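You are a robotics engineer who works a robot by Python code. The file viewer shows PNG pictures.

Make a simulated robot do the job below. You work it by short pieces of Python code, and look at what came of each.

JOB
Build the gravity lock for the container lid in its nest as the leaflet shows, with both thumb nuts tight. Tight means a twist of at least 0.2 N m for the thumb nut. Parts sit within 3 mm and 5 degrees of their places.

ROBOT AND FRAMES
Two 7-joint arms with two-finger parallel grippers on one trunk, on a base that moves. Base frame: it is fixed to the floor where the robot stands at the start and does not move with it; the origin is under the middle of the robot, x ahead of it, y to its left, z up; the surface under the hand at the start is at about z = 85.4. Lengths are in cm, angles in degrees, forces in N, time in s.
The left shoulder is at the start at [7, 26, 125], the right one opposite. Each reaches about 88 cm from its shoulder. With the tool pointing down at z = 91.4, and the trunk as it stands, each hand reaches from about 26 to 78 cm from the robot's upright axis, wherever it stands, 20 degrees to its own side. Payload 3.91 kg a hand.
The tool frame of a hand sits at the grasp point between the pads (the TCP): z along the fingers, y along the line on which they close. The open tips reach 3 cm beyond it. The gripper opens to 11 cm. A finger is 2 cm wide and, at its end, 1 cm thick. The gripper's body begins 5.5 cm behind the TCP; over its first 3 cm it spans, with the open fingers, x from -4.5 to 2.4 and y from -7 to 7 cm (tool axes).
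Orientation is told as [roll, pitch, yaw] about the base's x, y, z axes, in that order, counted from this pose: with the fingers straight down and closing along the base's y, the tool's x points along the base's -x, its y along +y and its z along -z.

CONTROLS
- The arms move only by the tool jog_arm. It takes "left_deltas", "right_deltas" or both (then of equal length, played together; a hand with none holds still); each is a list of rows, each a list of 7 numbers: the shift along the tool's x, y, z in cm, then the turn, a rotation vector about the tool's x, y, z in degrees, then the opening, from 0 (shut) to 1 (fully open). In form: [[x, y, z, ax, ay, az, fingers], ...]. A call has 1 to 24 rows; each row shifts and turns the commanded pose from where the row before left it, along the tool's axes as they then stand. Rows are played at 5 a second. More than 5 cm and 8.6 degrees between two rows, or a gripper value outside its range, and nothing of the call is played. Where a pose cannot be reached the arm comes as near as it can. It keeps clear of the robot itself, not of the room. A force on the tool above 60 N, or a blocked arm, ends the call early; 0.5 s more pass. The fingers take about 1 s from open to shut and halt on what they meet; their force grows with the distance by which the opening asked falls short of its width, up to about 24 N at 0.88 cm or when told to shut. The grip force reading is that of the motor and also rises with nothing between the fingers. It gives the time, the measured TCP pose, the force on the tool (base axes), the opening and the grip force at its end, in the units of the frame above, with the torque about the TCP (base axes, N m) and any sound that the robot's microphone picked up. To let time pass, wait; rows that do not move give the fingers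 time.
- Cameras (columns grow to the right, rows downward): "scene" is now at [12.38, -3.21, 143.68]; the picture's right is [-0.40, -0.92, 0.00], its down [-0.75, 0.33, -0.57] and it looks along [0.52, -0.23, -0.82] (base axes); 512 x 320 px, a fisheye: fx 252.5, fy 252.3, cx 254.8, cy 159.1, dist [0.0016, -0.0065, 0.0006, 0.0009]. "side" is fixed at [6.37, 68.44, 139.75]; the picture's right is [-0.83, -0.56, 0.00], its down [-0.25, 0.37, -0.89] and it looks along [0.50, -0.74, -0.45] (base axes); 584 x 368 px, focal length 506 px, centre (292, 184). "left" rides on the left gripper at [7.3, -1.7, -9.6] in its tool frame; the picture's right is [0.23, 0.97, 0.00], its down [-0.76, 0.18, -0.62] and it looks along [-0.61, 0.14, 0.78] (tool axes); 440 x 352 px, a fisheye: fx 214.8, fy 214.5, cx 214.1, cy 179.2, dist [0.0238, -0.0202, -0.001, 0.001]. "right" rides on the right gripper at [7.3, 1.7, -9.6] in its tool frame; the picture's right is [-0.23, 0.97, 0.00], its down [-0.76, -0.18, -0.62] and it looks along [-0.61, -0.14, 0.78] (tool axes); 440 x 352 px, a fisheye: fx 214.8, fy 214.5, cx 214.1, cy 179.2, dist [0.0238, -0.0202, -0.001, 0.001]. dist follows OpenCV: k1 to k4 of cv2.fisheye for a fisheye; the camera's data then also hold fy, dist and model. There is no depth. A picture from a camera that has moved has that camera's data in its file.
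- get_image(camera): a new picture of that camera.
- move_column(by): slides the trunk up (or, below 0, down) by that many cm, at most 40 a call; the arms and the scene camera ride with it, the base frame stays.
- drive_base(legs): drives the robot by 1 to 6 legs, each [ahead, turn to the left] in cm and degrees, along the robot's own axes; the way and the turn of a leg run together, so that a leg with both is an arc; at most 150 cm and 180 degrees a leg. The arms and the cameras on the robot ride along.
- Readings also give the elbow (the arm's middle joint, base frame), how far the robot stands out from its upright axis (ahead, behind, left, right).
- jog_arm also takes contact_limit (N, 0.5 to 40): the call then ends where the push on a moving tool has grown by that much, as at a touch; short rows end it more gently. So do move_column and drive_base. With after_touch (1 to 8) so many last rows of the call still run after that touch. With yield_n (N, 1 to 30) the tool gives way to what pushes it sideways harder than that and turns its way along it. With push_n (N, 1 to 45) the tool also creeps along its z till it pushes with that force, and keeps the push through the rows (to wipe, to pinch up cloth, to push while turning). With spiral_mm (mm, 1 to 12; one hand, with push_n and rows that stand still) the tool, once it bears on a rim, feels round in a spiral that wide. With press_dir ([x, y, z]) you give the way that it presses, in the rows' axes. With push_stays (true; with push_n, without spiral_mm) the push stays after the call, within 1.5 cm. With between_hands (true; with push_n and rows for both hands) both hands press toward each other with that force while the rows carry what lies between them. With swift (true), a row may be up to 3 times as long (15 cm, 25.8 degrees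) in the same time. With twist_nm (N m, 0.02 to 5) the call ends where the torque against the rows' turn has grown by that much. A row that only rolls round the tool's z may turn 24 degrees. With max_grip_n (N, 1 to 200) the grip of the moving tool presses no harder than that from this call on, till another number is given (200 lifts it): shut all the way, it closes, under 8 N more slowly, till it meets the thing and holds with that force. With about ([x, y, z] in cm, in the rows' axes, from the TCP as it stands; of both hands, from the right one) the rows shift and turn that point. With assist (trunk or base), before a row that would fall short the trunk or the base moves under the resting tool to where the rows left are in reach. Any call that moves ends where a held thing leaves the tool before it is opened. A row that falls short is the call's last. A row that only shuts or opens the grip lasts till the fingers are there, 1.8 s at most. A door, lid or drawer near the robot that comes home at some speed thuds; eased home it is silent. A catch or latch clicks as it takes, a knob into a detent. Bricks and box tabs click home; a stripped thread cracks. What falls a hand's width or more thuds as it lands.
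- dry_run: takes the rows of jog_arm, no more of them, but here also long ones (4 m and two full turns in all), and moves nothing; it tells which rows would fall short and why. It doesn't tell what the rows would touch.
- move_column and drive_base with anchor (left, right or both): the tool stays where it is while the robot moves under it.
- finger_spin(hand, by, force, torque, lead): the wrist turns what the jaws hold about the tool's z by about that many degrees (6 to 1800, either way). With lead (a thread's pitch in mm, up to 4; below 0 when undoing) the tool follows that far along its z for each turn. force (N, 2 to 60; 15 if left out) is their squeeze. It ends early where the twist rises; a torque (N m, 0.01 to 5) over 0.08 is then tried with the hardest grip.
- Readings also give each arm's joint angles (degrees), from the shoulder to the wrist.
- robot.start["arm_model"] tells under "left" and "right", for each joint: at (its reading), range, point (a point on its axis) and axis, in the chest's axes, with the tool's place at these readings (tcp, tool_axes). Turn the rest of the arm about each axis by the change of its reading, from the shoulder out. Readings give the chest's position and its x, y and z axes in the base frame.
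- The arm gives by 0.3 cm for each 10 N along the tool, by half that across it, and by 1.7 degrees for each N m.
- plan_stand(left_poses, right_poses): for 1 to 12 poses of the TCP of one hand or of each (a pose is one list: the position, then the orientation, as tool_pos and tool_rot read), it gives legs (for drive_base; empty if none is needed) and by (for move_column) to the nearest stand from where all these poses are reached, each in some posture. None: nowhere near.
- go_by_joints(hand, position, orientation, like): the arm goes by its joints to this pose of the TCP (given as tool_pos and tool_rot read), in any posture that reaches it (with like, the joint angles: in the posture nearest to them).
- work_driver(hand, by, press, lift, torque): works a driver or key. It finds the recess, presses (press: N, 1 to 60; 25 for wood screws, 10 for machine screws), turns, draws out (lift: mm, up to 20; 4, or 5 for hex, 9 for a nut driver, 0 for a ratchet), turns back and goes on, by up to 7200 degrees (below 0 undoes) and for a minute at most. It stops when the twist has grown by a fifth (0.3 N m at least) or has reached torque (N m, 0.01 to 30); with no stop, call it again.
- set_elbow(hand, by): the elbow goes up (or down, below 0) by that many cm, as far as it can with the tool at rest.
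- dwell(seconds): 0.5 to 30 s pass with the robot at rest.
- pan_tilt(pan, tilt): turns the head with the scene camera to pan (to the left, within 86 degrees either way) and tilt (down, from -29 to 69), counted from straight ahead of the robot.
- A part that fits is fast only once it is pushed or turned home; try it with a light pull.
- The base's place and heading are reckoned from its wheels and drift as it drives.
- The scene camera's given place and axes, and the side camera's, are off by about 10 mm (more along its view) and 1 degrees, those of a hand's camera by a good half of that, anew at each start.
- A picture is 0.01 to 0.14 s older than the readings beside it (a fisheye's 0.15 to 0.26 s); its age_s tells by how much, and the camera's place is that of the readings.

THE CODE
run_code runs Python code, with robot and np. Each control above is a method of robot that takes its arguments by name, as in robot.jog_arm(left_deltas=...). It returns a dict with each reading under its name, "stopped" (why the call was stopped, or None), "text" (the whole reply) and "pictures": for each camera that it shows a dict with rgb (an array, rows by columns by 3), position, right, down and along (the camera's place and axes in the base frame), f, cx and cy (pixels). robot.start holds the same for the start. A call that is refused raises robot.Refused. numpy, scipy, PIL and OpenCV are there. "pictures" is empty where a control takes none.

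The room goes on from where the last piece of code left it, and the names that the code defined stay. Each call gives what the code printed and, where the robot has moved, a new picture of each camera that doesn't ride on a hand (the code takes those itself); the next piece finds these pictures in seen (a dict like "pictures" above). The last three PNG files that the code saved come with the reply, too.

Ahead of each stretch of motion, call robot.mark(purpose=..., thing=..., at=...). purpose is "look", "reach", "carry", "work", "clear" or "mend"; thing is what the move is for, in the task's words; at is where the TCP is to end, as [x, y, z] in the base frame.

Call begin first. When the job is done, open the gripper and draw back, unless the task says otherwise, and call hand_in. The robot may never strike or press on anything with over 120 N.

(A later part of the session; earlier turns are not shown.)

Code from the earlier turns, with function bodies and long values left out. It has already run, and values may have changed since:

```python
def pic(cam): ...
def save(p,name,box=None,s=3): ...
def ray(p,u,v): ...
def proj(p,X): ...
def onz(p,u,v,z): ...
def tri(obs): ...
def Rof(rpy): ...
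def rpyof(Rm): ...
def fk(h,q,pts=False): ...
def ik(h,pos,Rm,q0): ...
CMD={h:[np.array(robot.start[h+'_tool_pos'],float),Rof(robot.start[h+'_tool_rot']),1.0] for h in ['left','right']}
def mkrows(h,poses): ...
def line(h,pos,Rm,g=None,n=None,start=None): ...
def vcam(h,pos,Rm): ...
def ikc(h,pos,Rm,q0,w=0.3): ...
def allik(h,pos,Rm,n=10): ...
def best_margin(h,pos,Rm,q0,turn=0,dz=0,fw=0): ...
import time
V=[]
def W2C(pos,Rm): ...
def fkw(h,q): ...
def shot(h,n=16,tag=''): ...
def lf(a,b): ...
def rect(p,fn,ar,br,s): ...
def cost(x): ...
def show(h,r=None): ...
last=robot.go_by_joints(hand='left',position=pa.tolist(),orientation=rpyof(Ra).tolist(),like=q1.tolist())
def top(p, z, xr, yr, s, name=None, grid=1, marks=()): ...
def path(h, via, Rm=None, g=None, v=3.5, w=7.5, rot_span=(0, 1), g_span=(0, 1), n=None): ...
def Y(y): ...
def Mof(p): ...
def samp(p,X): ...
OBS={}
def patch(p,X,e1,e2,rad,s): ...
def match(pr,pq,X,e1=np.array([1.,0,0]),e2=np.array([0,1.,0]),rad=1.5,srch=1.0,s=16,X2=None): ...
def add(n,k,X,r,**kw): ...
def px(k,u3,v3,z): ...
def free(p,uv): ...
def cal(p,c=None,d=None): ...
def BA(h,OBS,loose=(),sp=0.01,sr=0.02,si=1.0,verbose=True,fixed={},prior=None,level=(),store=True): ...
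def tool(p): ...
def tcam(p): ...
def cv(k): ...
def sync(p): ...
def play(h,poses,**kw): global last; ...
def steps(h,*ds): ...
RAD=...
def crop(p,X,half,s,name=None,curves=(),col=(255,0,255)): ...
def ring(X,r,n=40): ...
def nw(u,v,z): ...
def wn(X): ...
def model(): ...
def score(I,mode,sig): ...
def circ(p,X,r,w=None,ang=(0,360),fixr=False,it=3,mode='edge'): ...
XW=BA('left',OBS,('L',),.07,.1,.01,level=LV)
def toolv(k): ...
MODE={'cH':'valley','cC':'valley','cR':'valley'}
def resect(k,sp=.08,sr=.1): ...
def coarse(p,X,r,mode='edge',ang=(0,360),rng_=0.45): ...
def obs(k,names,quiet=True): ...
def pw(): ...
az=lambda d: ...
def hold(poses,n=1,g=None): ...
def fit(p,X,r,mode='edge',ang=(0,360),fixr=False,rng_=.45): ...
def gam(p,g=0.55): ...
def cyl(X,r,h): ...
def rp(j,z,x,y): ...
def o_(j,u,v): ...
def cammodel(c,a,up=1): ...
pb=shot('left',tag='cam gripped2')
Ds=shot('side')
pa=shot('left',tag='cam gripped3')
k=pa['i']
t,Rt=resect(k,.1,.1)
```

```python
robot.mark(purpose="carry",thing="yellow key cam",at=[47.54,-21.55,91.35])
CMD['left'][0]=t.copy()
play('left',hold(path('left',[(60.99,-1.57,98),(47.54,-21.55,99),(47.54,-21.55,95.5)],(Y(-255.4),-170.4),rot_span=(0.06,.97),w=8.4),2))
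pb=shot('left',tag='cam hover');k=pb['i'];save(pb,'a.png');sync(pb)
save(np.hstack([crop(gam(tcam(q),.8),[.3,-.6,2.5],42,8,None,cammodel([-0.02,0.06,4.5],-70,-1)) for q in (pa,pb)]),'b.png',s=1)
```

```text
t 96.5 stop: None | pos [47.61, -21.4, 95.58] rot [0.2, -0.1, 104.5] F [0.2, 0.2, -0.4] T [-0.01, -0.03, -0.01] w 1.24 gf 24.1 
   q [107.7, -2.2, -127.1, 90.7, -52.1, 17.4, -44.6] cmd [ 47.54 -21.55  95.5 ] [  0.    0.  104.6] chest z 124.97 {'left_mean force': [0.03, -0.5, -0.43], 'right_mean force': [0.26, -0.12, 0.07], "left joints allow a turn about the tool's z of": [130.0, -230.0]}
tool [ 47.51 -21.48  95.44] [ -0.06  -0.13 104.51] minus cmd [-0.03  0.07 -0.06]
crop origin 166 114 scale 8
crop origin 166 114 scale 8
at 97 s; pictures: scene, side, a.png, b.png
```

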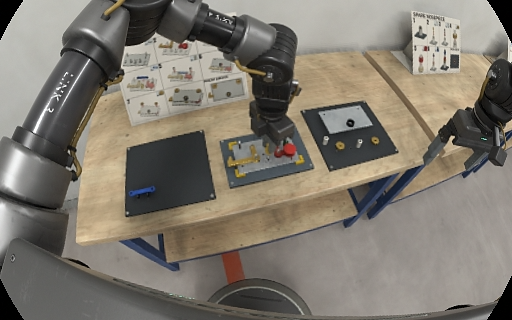

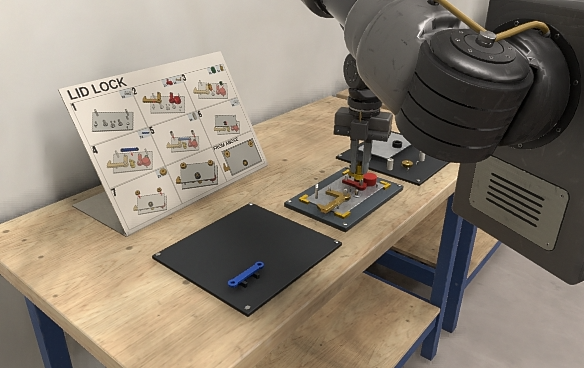

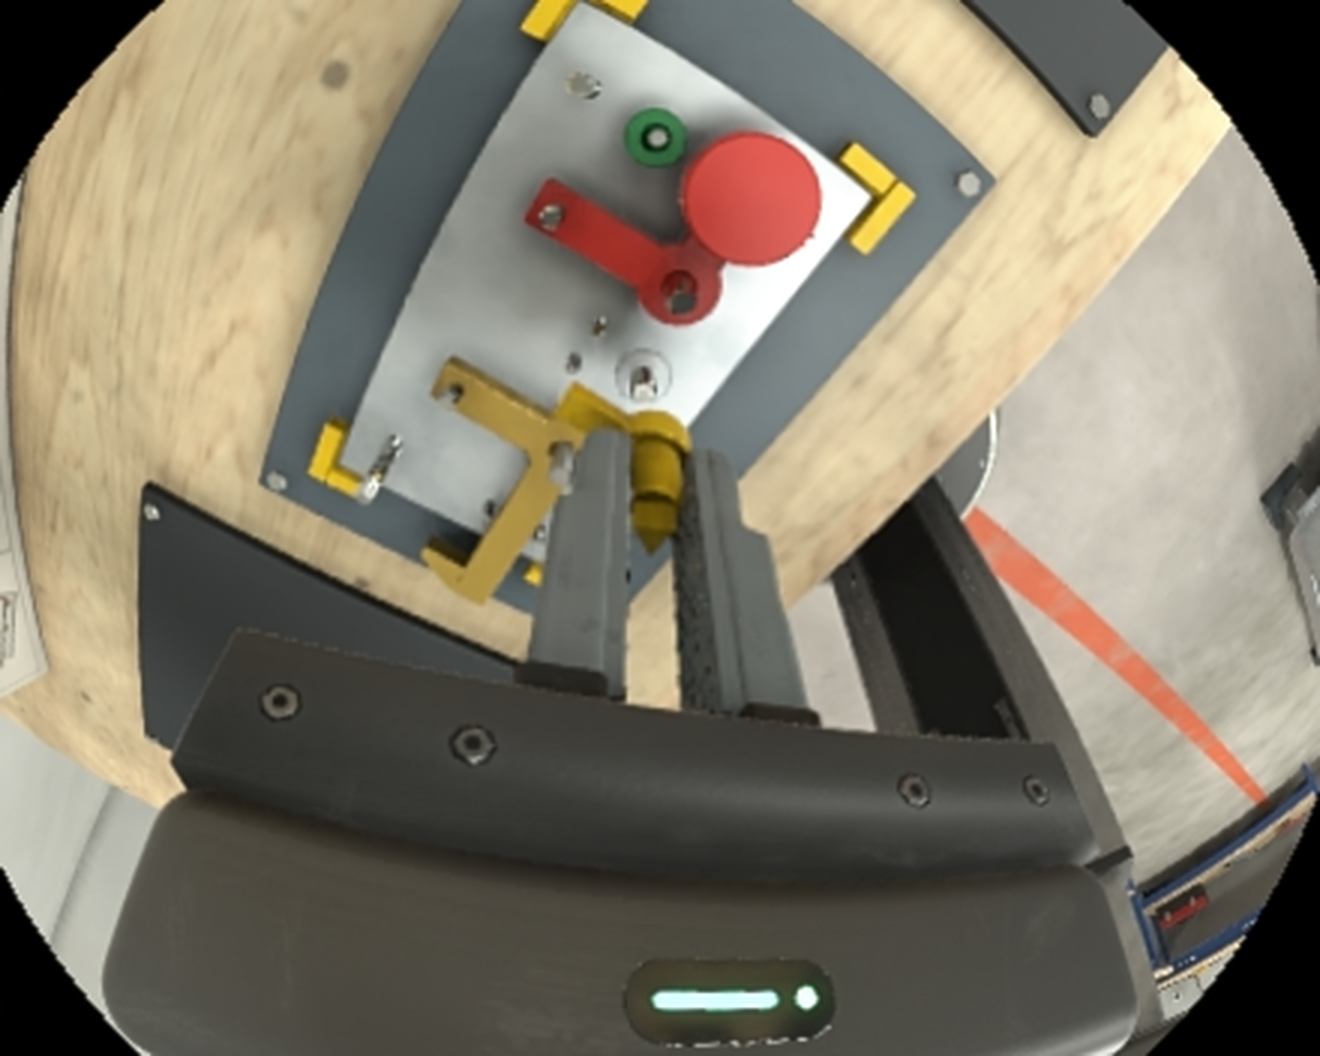

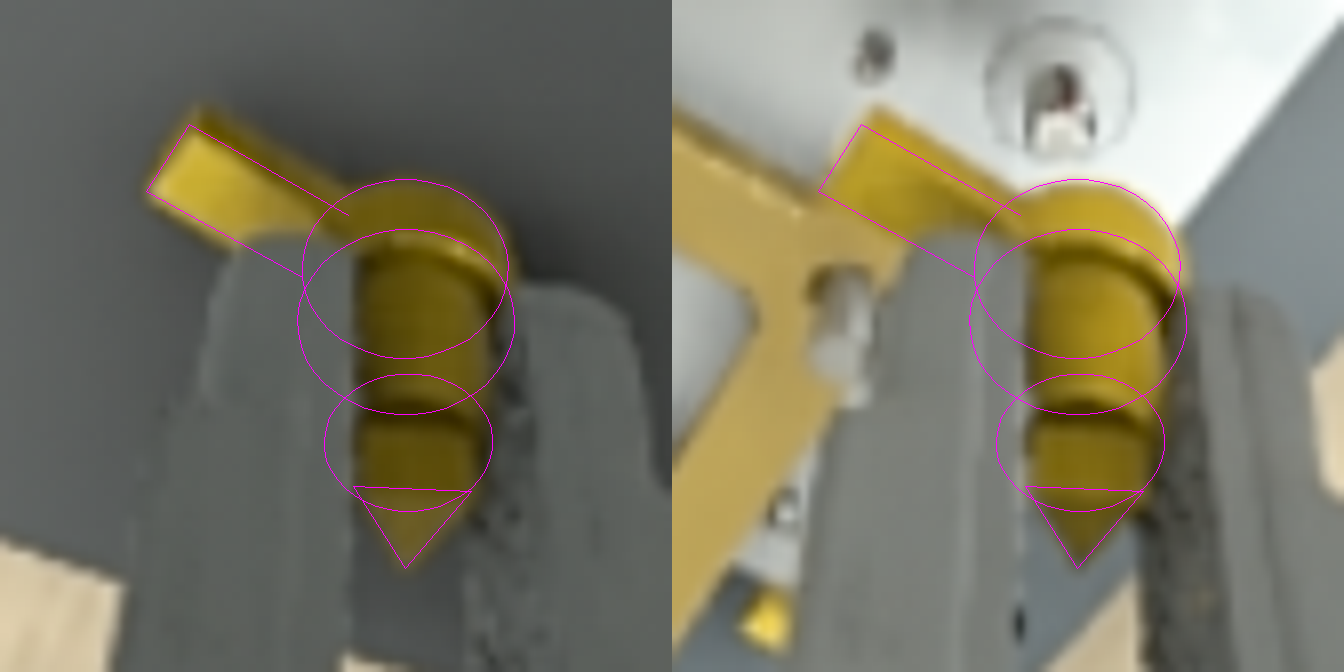

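```python
uvc=proj(tcam(pb),[-0.03,0.08,4.5])
XW['r4']=onz(cal(pb),1099/3-.33,105/3-.33,85.87);XW['r1']=onz(cv(27),1091/3-.33,150/3-.33,85.87);RAD.update(r1=.4,r2=.4,r3=.4,r4=.4,w2=1.8,g2=.8)
XW['w2']=np.array([47.85,-28.04,88.5]);MODE['w2']=lambda I:I[...,1]
obs(k,['n1','n3','k3','b2','cC','r4']);obs(27,['r1','r4']);obs(28,['r1','r4']);obs(31,['r1']);obs(19,['r1']);obs(21,['r1']);obs(22,['r1','n3'])
LV=[('b1','b2','b3','b4','r1','r2','r3','r4'),('k1','k2','k3'),('n1','n2','n3','n4'),('cH','cC','cR')]
def sub(OBS,drop): return {n:{j:v for j,v in o.items() if j not in drop} for n,o in OBS.items()}
t0=time.time()
XW.update(BA('left',sub(OBS,(7,12,17,18,20,26,29,30,32,33,34,36,14)),('L',),.08,.15,.01,level=LV,verbose=False));pw();print(time.time()-t0)
t36,_=resect(36);cB=onz(tcam(pb),*uvc,t36[2]-(XW['red'][2]-.6));t,Rt=resect(k,.15,.15)
e=XW['cC']-(t+Rt@cB);print(cB,e)
play('left',steps('left',(e[0]*.6,e[1]*.6,-.8),(e[0]*.4,e[1]*.4,-1.1),(0,0,88.25-(t+Rt@cB)[2]+1.9),(0,0,0),(0,0,0)))
pa=shot('left',tag='cam low');k=pa['i'];obs(k,['n1','n3','k3','b2','r4']);t,Rt=resect(k,.15,.15)
e=XW['cC']-(t+Rt@cB);print(e)
print([fit(cv(j),XW['w2'],1.8,MODE['w2'],(120,330)) for j in (k-1,k)])
crop(gam(cv(k),.8),XW['cC']+[0.5,0,1.5],42,11,'b.png',[ring(XW['cC'],.85),ring(XW['cC']+[0,0,1.3],.38),ring([49.73,-21.06,87.2],.2),ring([49.6,-22.47,87.2],.2)])
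```

```text
37 n1:[0.09 0.28] r0.419 n3:[-0.08  0.09] r0.36 k3:[0.11 0.21] r0.471 b2:[0.11 0.42] r0.444 cC:[0.06 0.17] r0.867 r4:[-0.05  0.01] r0.403
27 r1:[0.03 0.05] r0.391 r4:[ 0.1  -0.06] r0.363
28 r1:[-0.06  0.15] r0.41 r4:[-0.04  0.08] r0.318 BAD
31 r1:[-0.06  0.05] r0.405
19 r1:[ 0.05 -0.  ] r0.419
21 r1:[-0.06  0.19] r0.425
22 r1:[-0.02 -0.13] r0.414 n3:[-0.2  -0.12] r0.373
cost 115.7 cal [0.681, -0.351, -0.435, 0.106, 0.499, -0.29, -0.0, 0.001, 0.0, -0.002] sd [0.03, 0.03, 0.09, 0.05, 0.06, 0.08, 0.01, 0.01, 0.01, 0.01]
{'b1': [67.19, 17.88, 85.92], 'b2': [64.91, -6.22, 85.92], 'b3': [42.78, -4.08, 85.92], 'b4': [45.06, 19.99, 85.96], 'n1': [58.38, -11.44, 86.34], 'n4': [44.22, -10.1, 86.31], 'hook': [54.03, 0.43, 86.43], 'red': [61.37, 10.45, 86.45], 'green': [62.17, 3.87, 86.98], 'l1': [49.94, 17.62, 87.05], 'l2': [49.37, 11.22, 87.07], 'k1': [74.2, 18.68, 84.88], 'k2': [61.55, -30.56, 84.87], 'k3': [60.79, -26.25, 84.88], 'cH': [48.74, -18.46, 86.64], 'cC': [47.53, -21.52, 86.65], 'cR': [48.13, -24.81, 86.63], 'wt': [62.03, 13.6, 87.49], 'rp': [57.45, 11.3, 87.5], 'n2': [56.32, -33.52, 86.32], 'hp': [52.75, -18.85, 88.55], 'hh': [48.77, -18.5, 87.5], 'n3': [42.1, -32.22, 86.32], 'G': [50.75, -28.27, 88.05], 'r4': [39.57, -37.83, 85.91], 'r1': [61.75, -39.88, 85.9], 'w2': [47.85, -28.04, 88.5]}
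11.24077558517456
resect 36 d [ 0.1   0.15  0.01  0.02 -0.03  0.  ] res [-0.04 -0.2   0.07  0.18] 
  tool [60.95 -1.61 90.3 ] [ -0.18   0.28 -85.38]
resect 37 d [-0.03 -0.13 -0.1  -0.03  0.06 -0.07] res [-0.08 -0.4   0.06  0.14  0.02 -0.07  0.09  0.62 -0.04 -0.09 -0.07 -0.07] 
  tool [ 47.47 -21.6   95.33] [  0.01  -0.12 104.45]
[-0.02  0.09  4.45] [ 0.15  0.08 -4.23]
t 97.6 stop: None | pos [47.67, -21.43, 92.94] rot [0.2, -0.1, 104.5] F [0.2, -0.7, -0.7] T [0.0, 0.0, 0.0] w 1.24 gf 24.2 
   q [104.7, -2.8, -128.4, 88.9, -51.1, 15.5, -45.6] cmd [ 47.69 -21.47  92.87] [  0.    0.  104.6] chest z 124.97 {'left_mean force': [0.35, 0.29, -0.92], 'right_mean force': [-0.05, 0.56, -0.09], "left joints allow a turn about the tool's z of": [130.0, -230.0]}
38 n1:[-0.11 -0.03] r0.401 n3:[-0.03 -0.11] r0.376 k3:[-0.07 -0.07] r0.457 b2:[-0.04 -0.03] r0.437 r4:[-0.02 -0.05] r0.394
resect 38 d [ 0.1   0.11  0.02 -0.1   0.1  -0.08] res [ 0.16  0.16 -0.18 -0.23  0.02 -0.02 -0.04  0.25  0.06 -0.16] 
  tool [ 47.71 -21.58  92.8 ] [  0.12  -0.   104.48]
[-0.08  0.07 -1.69]
[(array([ 47.88, -28.04,  88.5 ]), 1.806, 0.007), (array([ 47.87, -28.03,  88.5 ]), 1.797, 0.006)]
crop origin 169 103 scale 11
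at 98 s; pictures: scene, side, b.png
```

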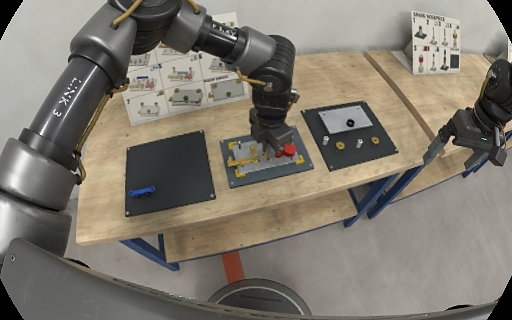

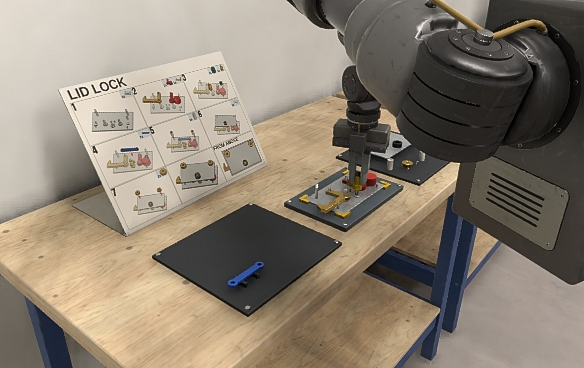

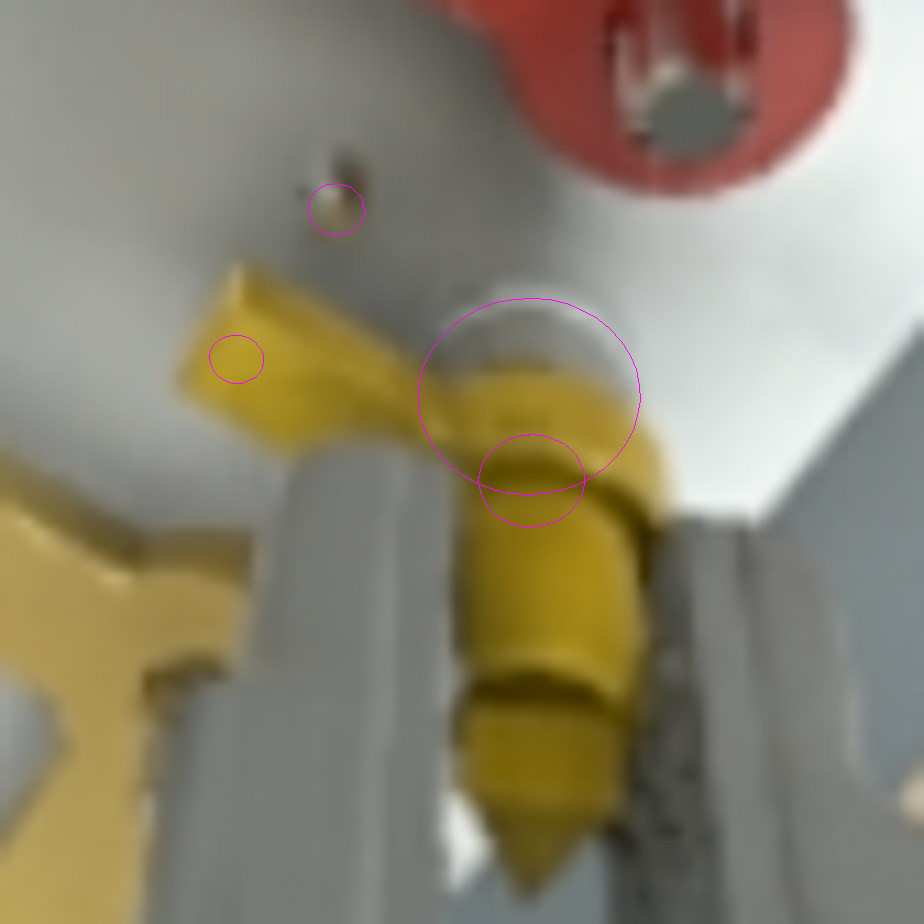

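```python
dz=(t+Rt@cB)[2]-86.93
play('left',steps('left',(e[0],e[1],-.15),(0,0,-.15),(0,0,-.12),(0,0,-.12),(0,0,-.12),*[(0,0,-(dz-.86)/3)]*3,*[(0,0,-.09)]*4),contact_limit=6)
pa=shot('left',tag='cam seated');k=pa['i'];obs(k,['n1','n3','k3','r4']);t,Rt=resect(k,.15,.15)
print('bottom',t+Rt@cB);save(gam(pa,.8),'a.png')
```

```text
t 100.4 stop: None | pos [47.58, -21.42, 91.32] rot [0.1, -0.1, 104.5] F [1.4, 0.4, 2.5] T [-0.04, -0.08, -0.01] w 1.24 gf 24.0 
   q [103.0, -3.1, -129.0, 88.2, -50.7, 14.2, -45.9] cmd [ 47.61 -21.41  91.3 ] [  0.    0.  104.6] chest z 124.98 {"left joints allow a turn about the tool's z of": [130.0, -230.0]}
39 n1:[-0.06  0.  ] r0.403 n3:[0.07 0.12] r0.385 k3:[-0.06  0.09] r0.457 r4:[0.07 0.17] r0.396
resect 39 d [ 0.01 -0.1   0.1  -0.02  0.02 -0.02] res [-0.03 -0.04  0.    0.    0.07  0.16 -0.05 -0.14] 
  tool [ 47.61 -21.53  91.3 ] [ -0.1   -0.02 104.48]
bottom [ 47.52 -21.53  86.85]
at 100 s; pictures: scene, side, a.png
```

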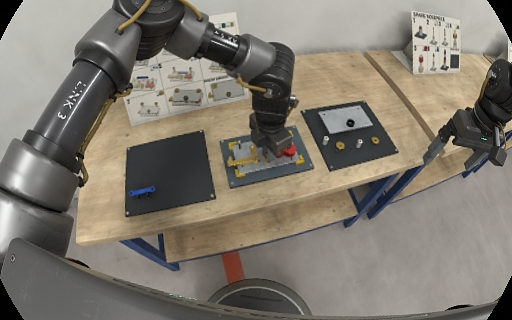

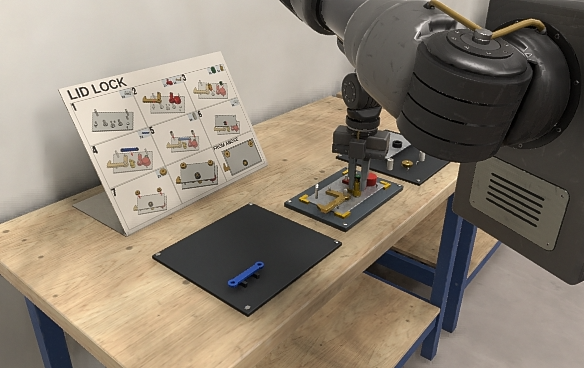

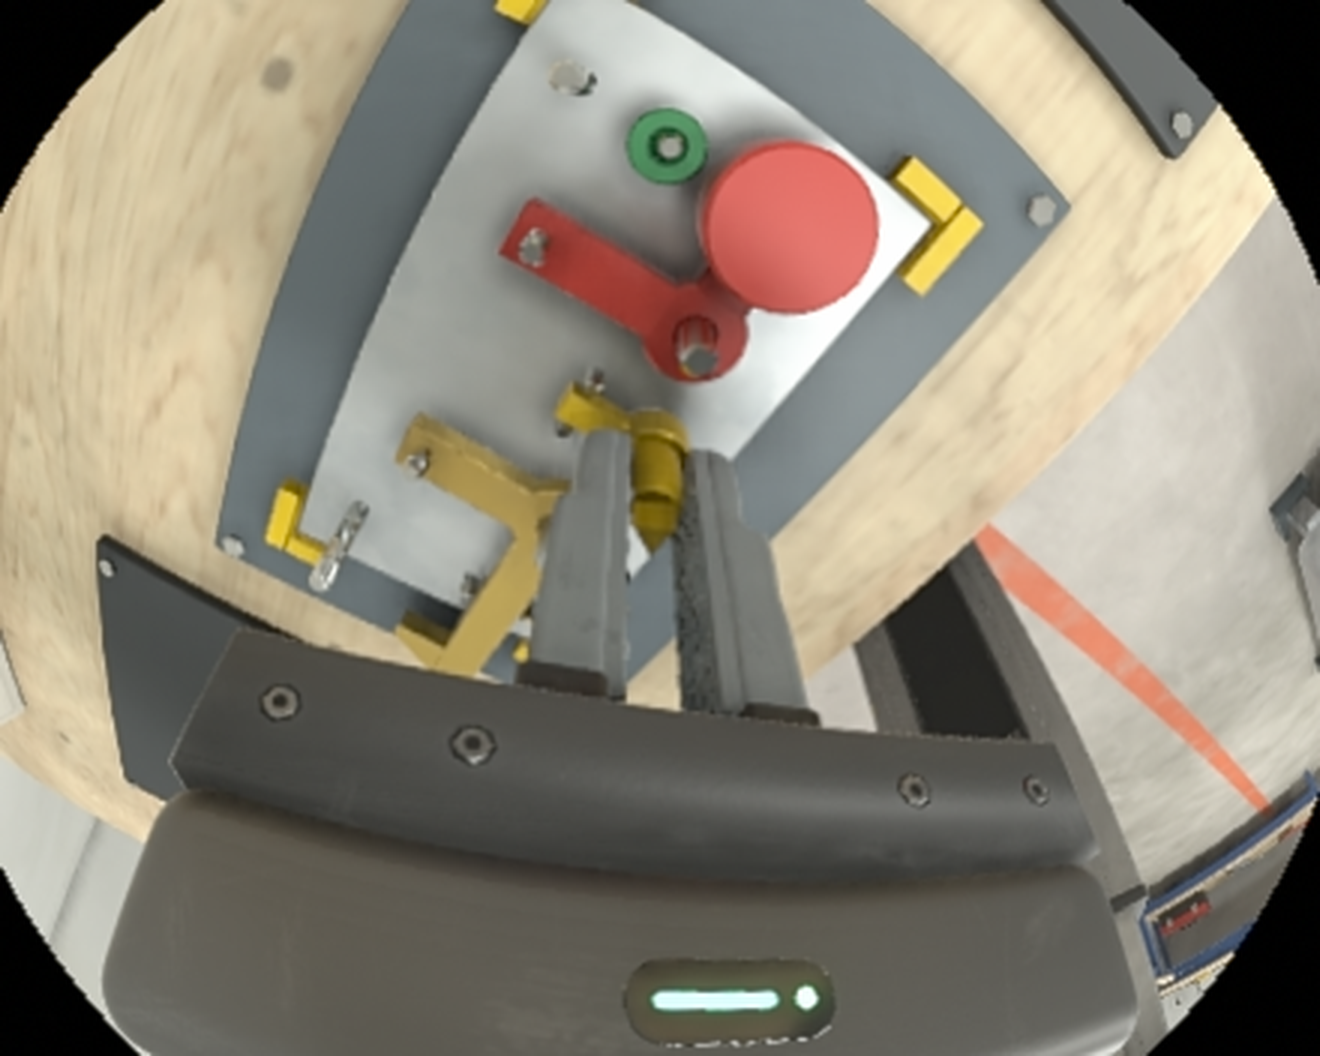

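```python
CMD['left'][0]=t-[0,0,.08]
robot.mark(purpose="clear",thing="yellow key cam",at=[47.6,-21.53,95.5])
play('left',steps('left',(0,0,.08,.13),(0,0,0,.18),(0,0,0.1,.2),(0,0,1,.22),(0,0,1.9,.24),(0,0,1.0,.26),(0,0,.2,.26)))
pa=shot('left',tag='cam released');k=pa['i'];obs(k,['n1','n3','k3','r4','b2']);t,Rt=resect(k,.3,.15)
top(cv(k),88.55,(44,57),(-31,-14),75,'a.png',1)
lc=(XW['l1']+XW['l2'])/2;psi=az(XW['l2']-XW['l1'])-180;print(lc,psi)
robot.mark(purpose="reach",thing="blue link",at=[*lc[:2],89.45])
play('left',hold(path('left',[(47.8,-19,98),(*lc[:2],97.5),(*lc[:2],92)],Y(psi),0.26,v=4.2),2))
pa=shot('left',tag='over link');k=pa['i'];save(pa,'b.png');obs(k,['b1','b4','l1','l2']);t,Rt=resect(k,.12,.12)
top(cv(k),86.65,(46.5,53),(9,20),110,'c.png',1)
```

```text
t 102.2 stop: None | pos [47.65, -21.37, 95.36] rot [0.2, -0.1, 104.4] F [0.9, 0.4, 0.7] T [0.0, 0.01, -0.01] w 2.87 gf 0.1 
   q [107.5, -1.9, -126.4, 90.7, -52.8, 17.2, -45.1] cmd [ 47.61 -21.53  95.5 ] [  0.    0.  104.6] chest z 124.97 {"left joints allow a turn about the tool's z of": [130.0, -230.0]}
40 n1:[-0.02  0.1 ] r0.368 n3:[-0.12 -0.04] r0.353 k3:[-0.06  0.03] r0.464 r4:[-0.14 -0.02] r0.402 b2:[-0.02  0.2 ] r0.433
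resect 40 d [ 0.09  0.04 -0.09 -0.12 -0.01 -0.03] res [-0.09 -0.22  0.21  0.21 -0.05 -0.09 -0.04  0.25  0.   -0.2 ] 
  tool [ 47.58 -21.44  95.24] [  0.04   0.03 104.43]
[49.65 14.42 87.06] -275.10677198602684
t 104.8 stop: None | pos [49.87, 14.67, 92.06] rot [0.1, 0.1, 84.6] F [-0.3, -0.7, -0.7] T [0.02, 0.02, 0.03] w 2.87 gf 0.1 
   q [103.7, 56.5, -126.7, 130.6, -65.4, -10.0, -88.0] cmd [49.65 14.42 92.  ] [ 0.    0.   84.89] chest z 125.01 {'left_mean force': [-0.27, -0.15, -0.67], 'right_mean force': [-0.06, -0.37, -0.12], "left joints allow a turn about the tool's z of": [80.0, -260.0]}
41 b1:[-0.02  0.01] r0.404 b4:[ 0.21 -0.53] r0.34 l1:[-0.12 -0.05] r0.334 l2:[-0.15 -0.12] r0.349
resect 41 d [ 0.3   0.04  0.1   0.08  0.7  -0.  ] res [-0.02 -0.14  1.56  2.49  0.06 -1.03 -0.72  0.15] 
  tool [49.96 14.5  92.12] [ 0.76  0.21 84.61]
at 105 s; pictures: scene, side, a.png, b.png, c.png
```

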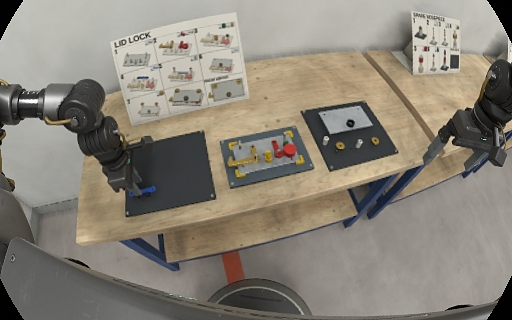

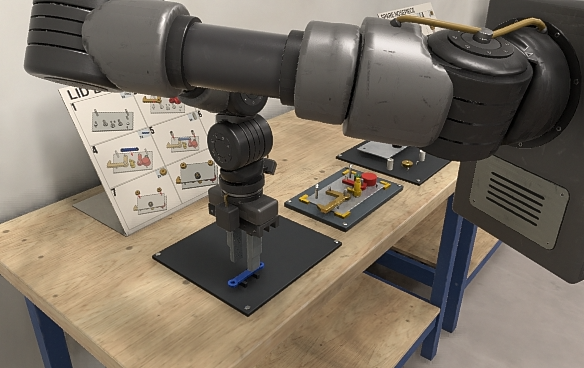

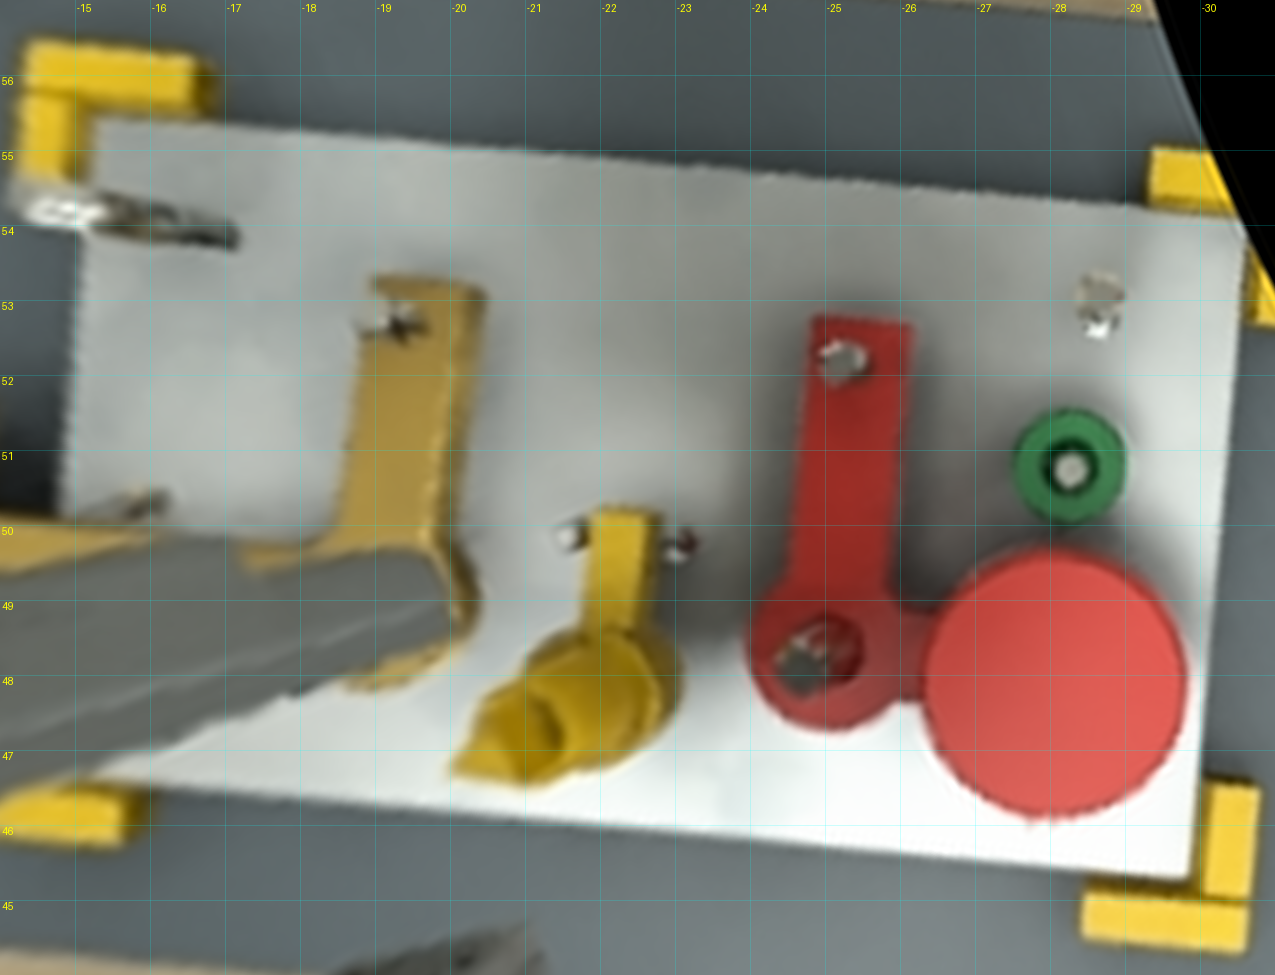

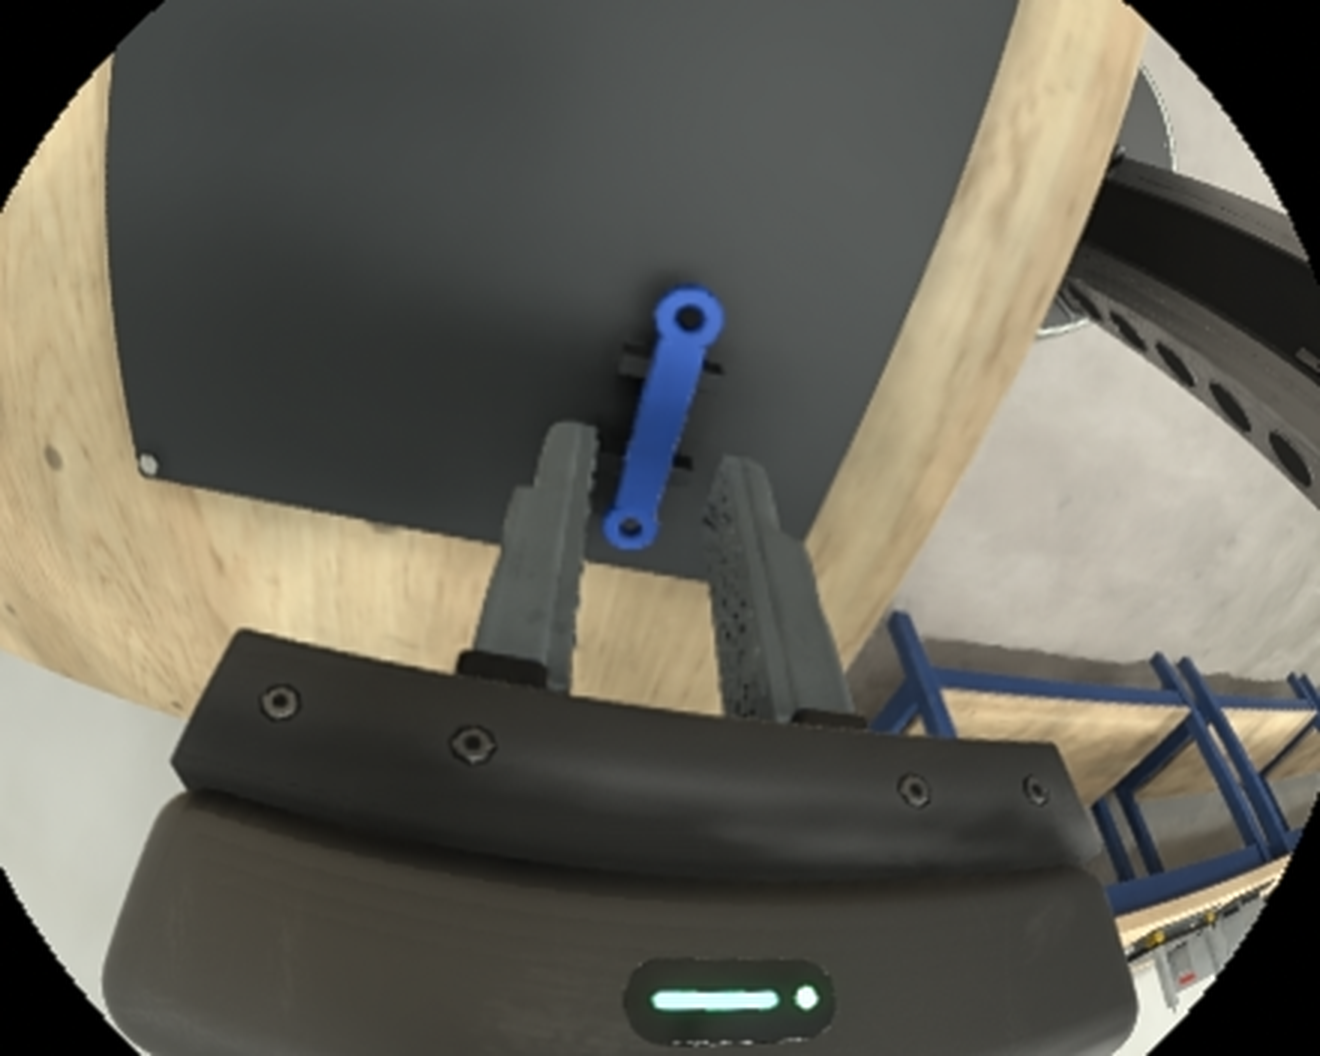

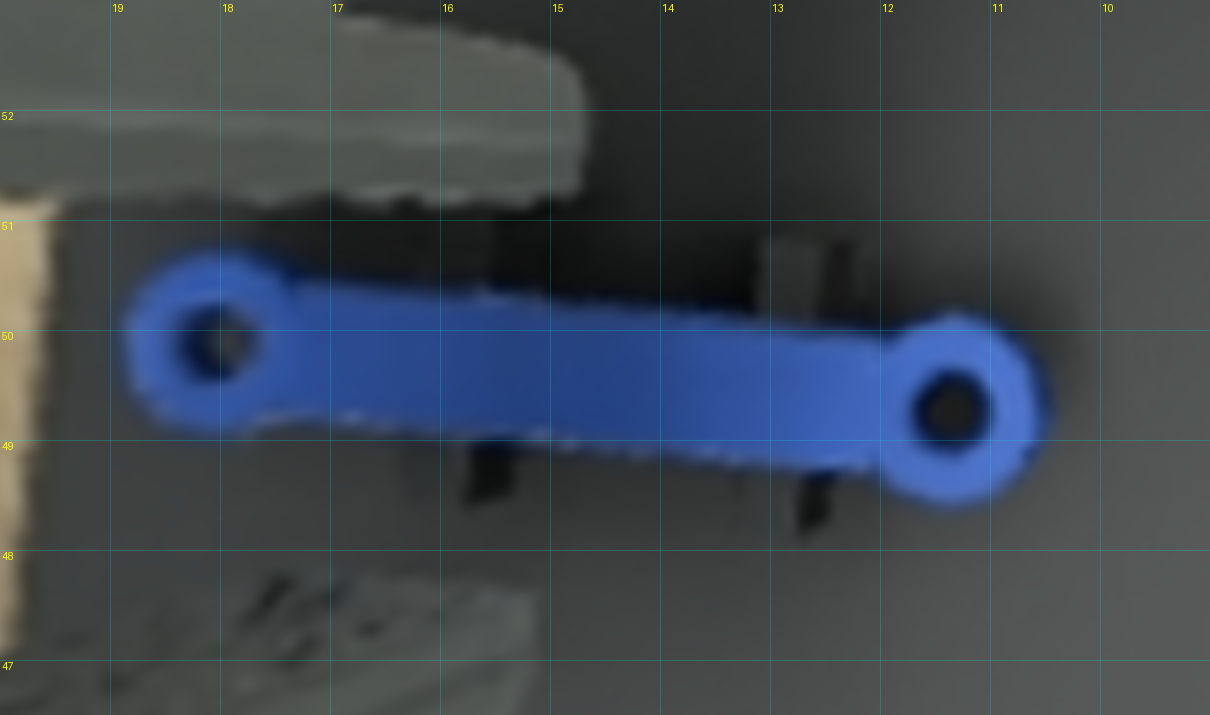

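```python
OBS['b4'].pop(41,None);obs(41,['k1']);t,Rt=resect(41,.12,.12)
CMD['left'][0]=t.copy();psi=-274.9
gp=lc-Y(psi)@[0,0.08,0]
play('left',hold(path('left',[(*gp[:2],91),(*gp[:2],89.42)],Y(psi),0.2,v=1.5),2),contact_limit=5)
pa=shot('left',tag='link astride');k=pa['i'];obs(k,['b1','l1','l2','k1']);t,Rt=resect(k,.12,.12)
print(Rt.T@(XW['l1']-t),Rt.T@(XW['l2']-t))
ims=[np.array(top(cv(j),88.6,(51.2,54),(-26.3,-17.8),150,grid=.5)) for j in (14,23,31,40)];save(np.vstack(ims[:2]),'a.png',s=1);save(np.vstack(ims[2:]),'b.png',s=1)
save(pa,'c.png',(120,80,320,240),5)
```

```text
41 k1:[0.04 0.08] r0.595
resect 41 d [ 0.12  0.15 -0.11 -0.04  0.04 -0.22] res [-0.03  0.03  0.46 -0.03 -0.27  0.12 -0.05 -0.2 ] 
  tool [49.92 14.6  91.88] [ 0.09  0.27 84.39]
t 106.4 stop: None | pos [49.65, 14.37, 89.58] rot [0.1, 0.0, 84.6] F [0.0, 0.5, 0.4] T [0.01, 0.03, 0.04] w 2.29 gf 0.3 
   q [97.9, 56.3, -124.2, 128.9, -65.2, -13.2, -89.0] cmd [49.73 14.41 89.42] [ 0.   0.  85.1] chest z 124.92 {'left_mean force': [-0.03, 0.16, -0.19], 'right_mean force': [-0.16, 0.23, -0.1], "left joints allow a turn about the tool's z of": [80.0, -260.0]}
42 b1:[0.05 0.2 ] r0.388 l1:[-0.08  0.22] r0.379 l2:[-0.14  0.09] r0.362 k1:[0.17 0.27] r0.591
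resect 42 d [ 0.09 -0.02 -0.15 -0.11 -0.02 -0.11] res [-0.13  0.13  0.71 -0.13 -0.24  0.13  0.   -0.27] 
  tool [49.65 14.4  89.38] [ 0.03  0.19 84.59]
[-3.24  0.01  2.32] [ 3.18 -0.02  2.32]
at 106 s; pictures: scene, side, a.png, b.png, c.png
```

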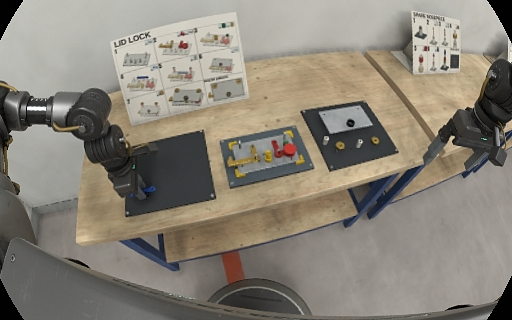

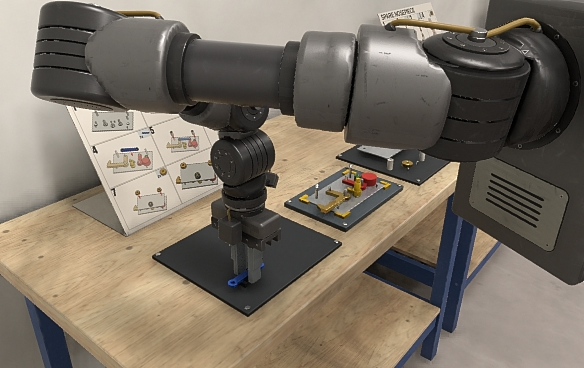

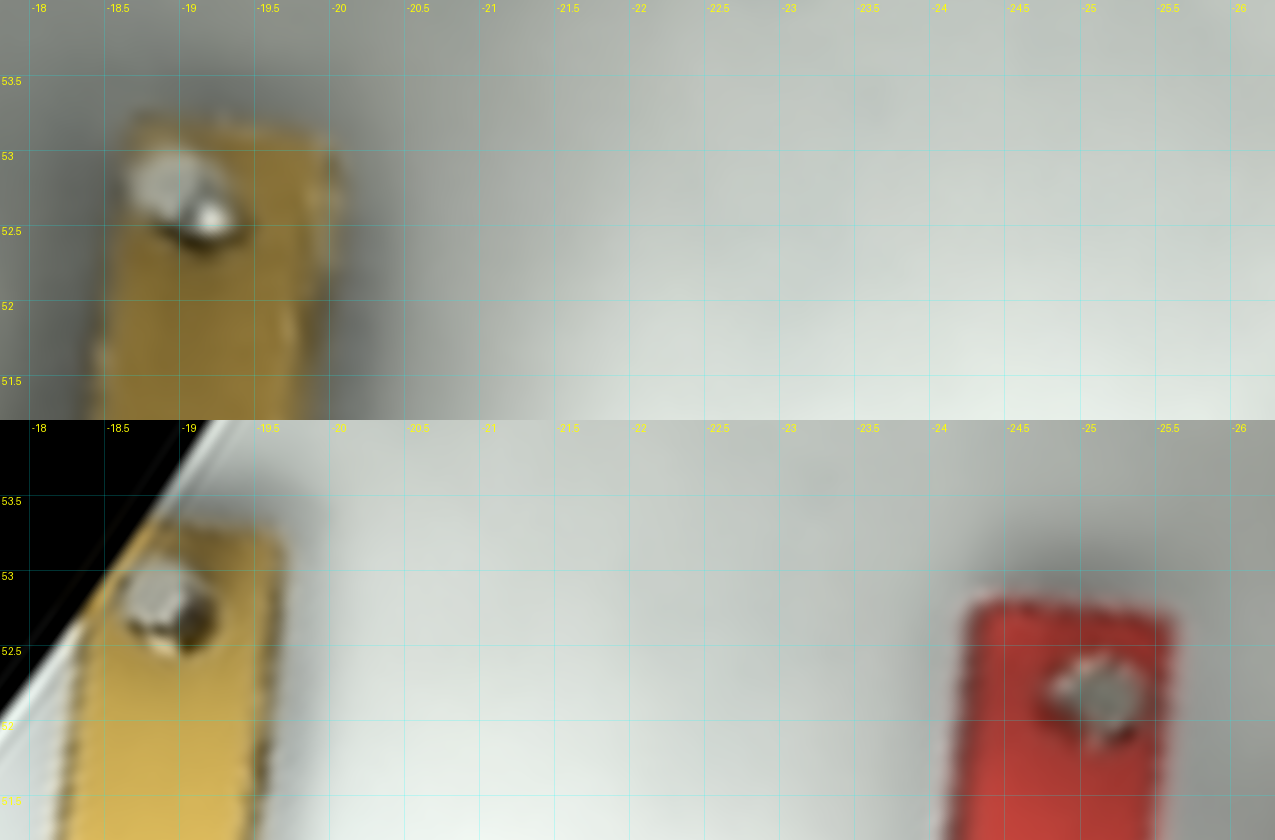

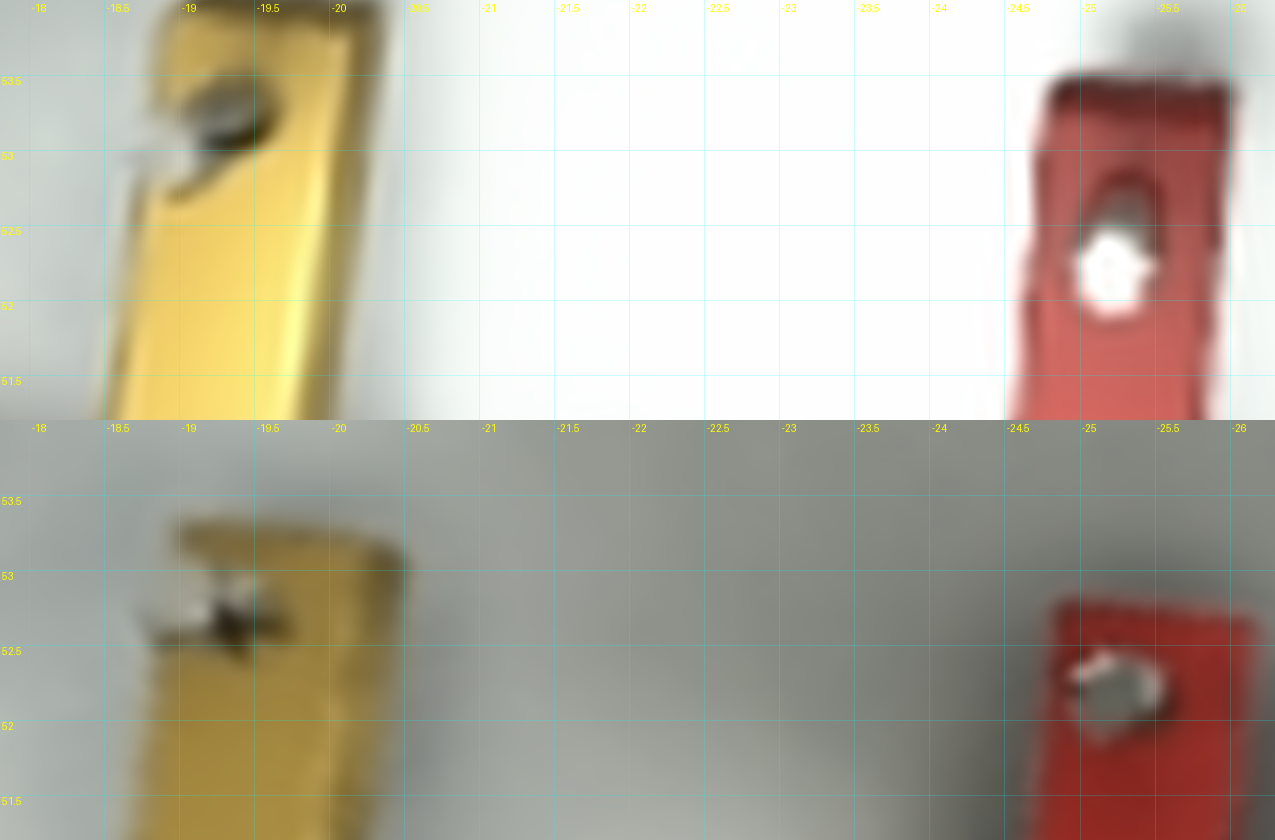

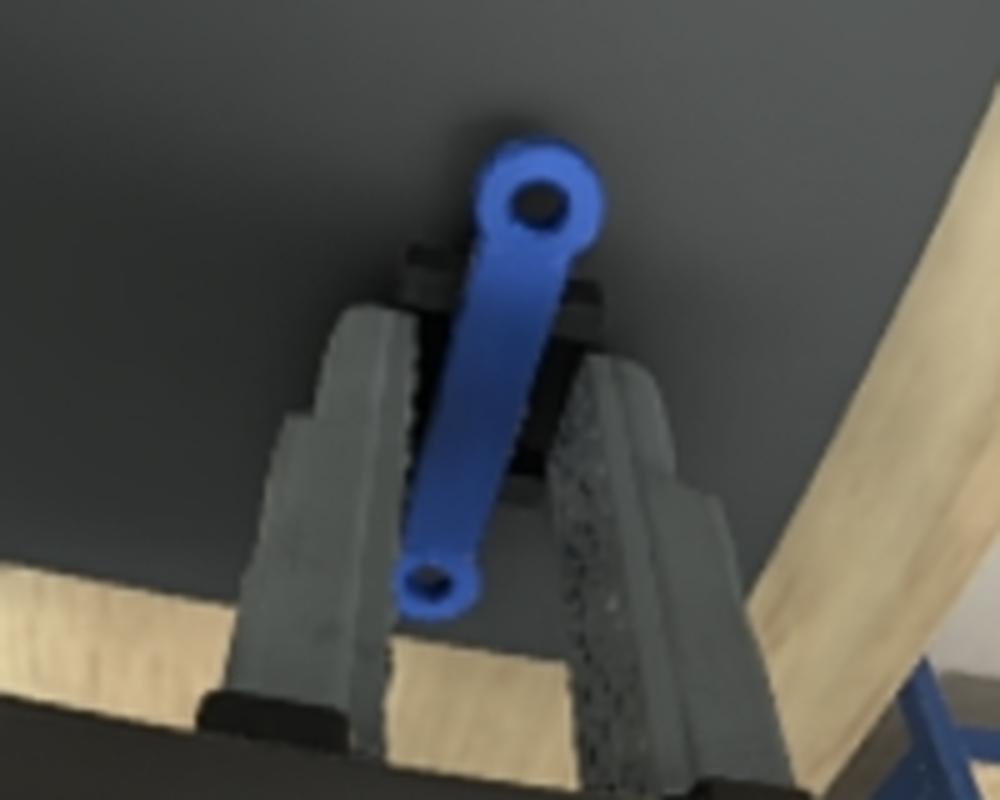

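```python
play('left',steps('left',(0,0,0,0.0)))
pa=shot('left',tag='link gripped');k=pa['i'];zl=2.32
assert 0.9<last['left_grip_width']<1.3
blue=lambda I:I[...,2]-I[...,0]
print(fit(tcam(pa),[3.2,0,zl],.35,blue),fit(tcam(pa),[3.2,0,zl],.82,lambda I:-blue(I),(-120,120)))
hp=tri([rp(14,88.6,52.76,-18.94),rp(23,88.6,52.83,-18.85),rp(40,88.6,52.78,-19.0),rp(31,88.6,52.92,-18.88)]);print(hp)
r2=tri([rp(23,88.6,52.16,-25.17),rp(40,88.6,52.18,-25.21),rp(31,88.6,52.18,-25.22)]);print(r2)
XW['hp']=hp[0];XW['rp2']=r2[0];mid=(hp[0]+r2[0])/2;psi=az(r2[0]-hp[0])-180
tg=mid-Y(psi)@[0,.08,0];print(tg,psi)
CMD['left'][0]=t.copy()
robot.mark(purpose="carry",thing="blue link",at=[*tg[:2],90.2])
play('left',hold(path('left',[(*t[:2],97.5),(*tg[:2],98),(*tg[:2],94)],Y(psi),v=4.2),2))
pb=shot('left',tag='link hover');k=pb['i'];obs(k,['n1','k2','k3','b2']);t,Rt=resect(k,.12,.15)
print(fit(tcam(pb),[3.2,0,zl],.35,blue),fit(tcam(pb),[3.2,0,zl],.82,lambda I:-blue(I),(-120,120)))
save(pb,'a.png');top(cv(k),88.55,(51.2,54),(-26.3,-17.8),150,'b.png',grid=.5)
save(np.hstack([np.array(top(tcam(q),zl,(-4.5,4.5),(-2,2),110,grid=.5)) for q in (V[42],pa,pb)]),'c.png',s=1)
```

```text
t 107.2 stop: None | pos [49.66, 14.35, 89.58] rot [0.1, 0.1, 85.3] F [-0.7, 0.1, 0.2] T [0.0, 0.0, -0.01] w 1.11 gf 24.0 
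   q [97.9, 56.2, -124.2, 128.9, -65.2, -13.2, -88.5] cmd [49.73 14.41 89.42] [ 0.   0.  85.1] chest z 124.92 {'left_mean force': [0.03, 0.25, 0.22], 'right_mean force': [0.06, -0.01, 0.03], "left joints allow a turn about the tool's z of": [80.0, -260.0]}
(array([3.2 , 0.07, 2.32]), 0.282, 0.012) (array([3.22, 0.06, 2.32]), 0.805, 0.007)
(array([ 52.82, -18.81,  88.33]), [array([-0.2,  0.4]), array([-0.3,  0.2]), array([-0.3,  0.2]), array([ 0.7, -0. ])])
(array([ 52.17, -25.2 ,  88.54]), [array([0.2, 0.1]), array([0.2, 0.1]), array([-0.2, -0.1])])
[ 52.57 -22.01  88.44] -275.82528830356557
t 110.5 stop: None | pos [52.36, -21.91, 94.09] rot [0.2, -0.1, 84.2] F [-0.1, 0.3, 0.2] T [0.0, -0.01, -0.01] w 1.11 gf 24.2 
   q [97.9, 1.5, -115.5, 76.5, -67.1, 13.6, -81.8] cmd [ 52.57 -22.01  94.  ] [ 0.    0.   84.17] chest z 124.92 {'left_mean force': [0.0, -0.14, -0.41], 'right_mean force': [0.23, -0.15, -0.12], "left joints allow a turn about the tool's z of": [110.0, -260.0]}
44 n1:[-0.02 -0.03] r0.387 k2:[-0.05  0.04] r0.684 k3:[-0.03  0.03] r0.481 b2:[ 0.39 -0.03] r0.314 BAD
resect 44 d [ 0.01 -0.05  0.05  0.01 -0.01  0.04] res [ 0.    0.03 -0.06  0.04  0.06 -0.07] 
  tool [ 52.33 -22.2   93.97] [ 0.14 -0.1  84.34]
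(array([3.22, 0.07, 2.32]), 0.325, 0.006) (array([3.28, 0.04, 2.32]), 0.775, 0.012)
at 111 s; pictures: scene, side, a.png, b.png, c.png
```

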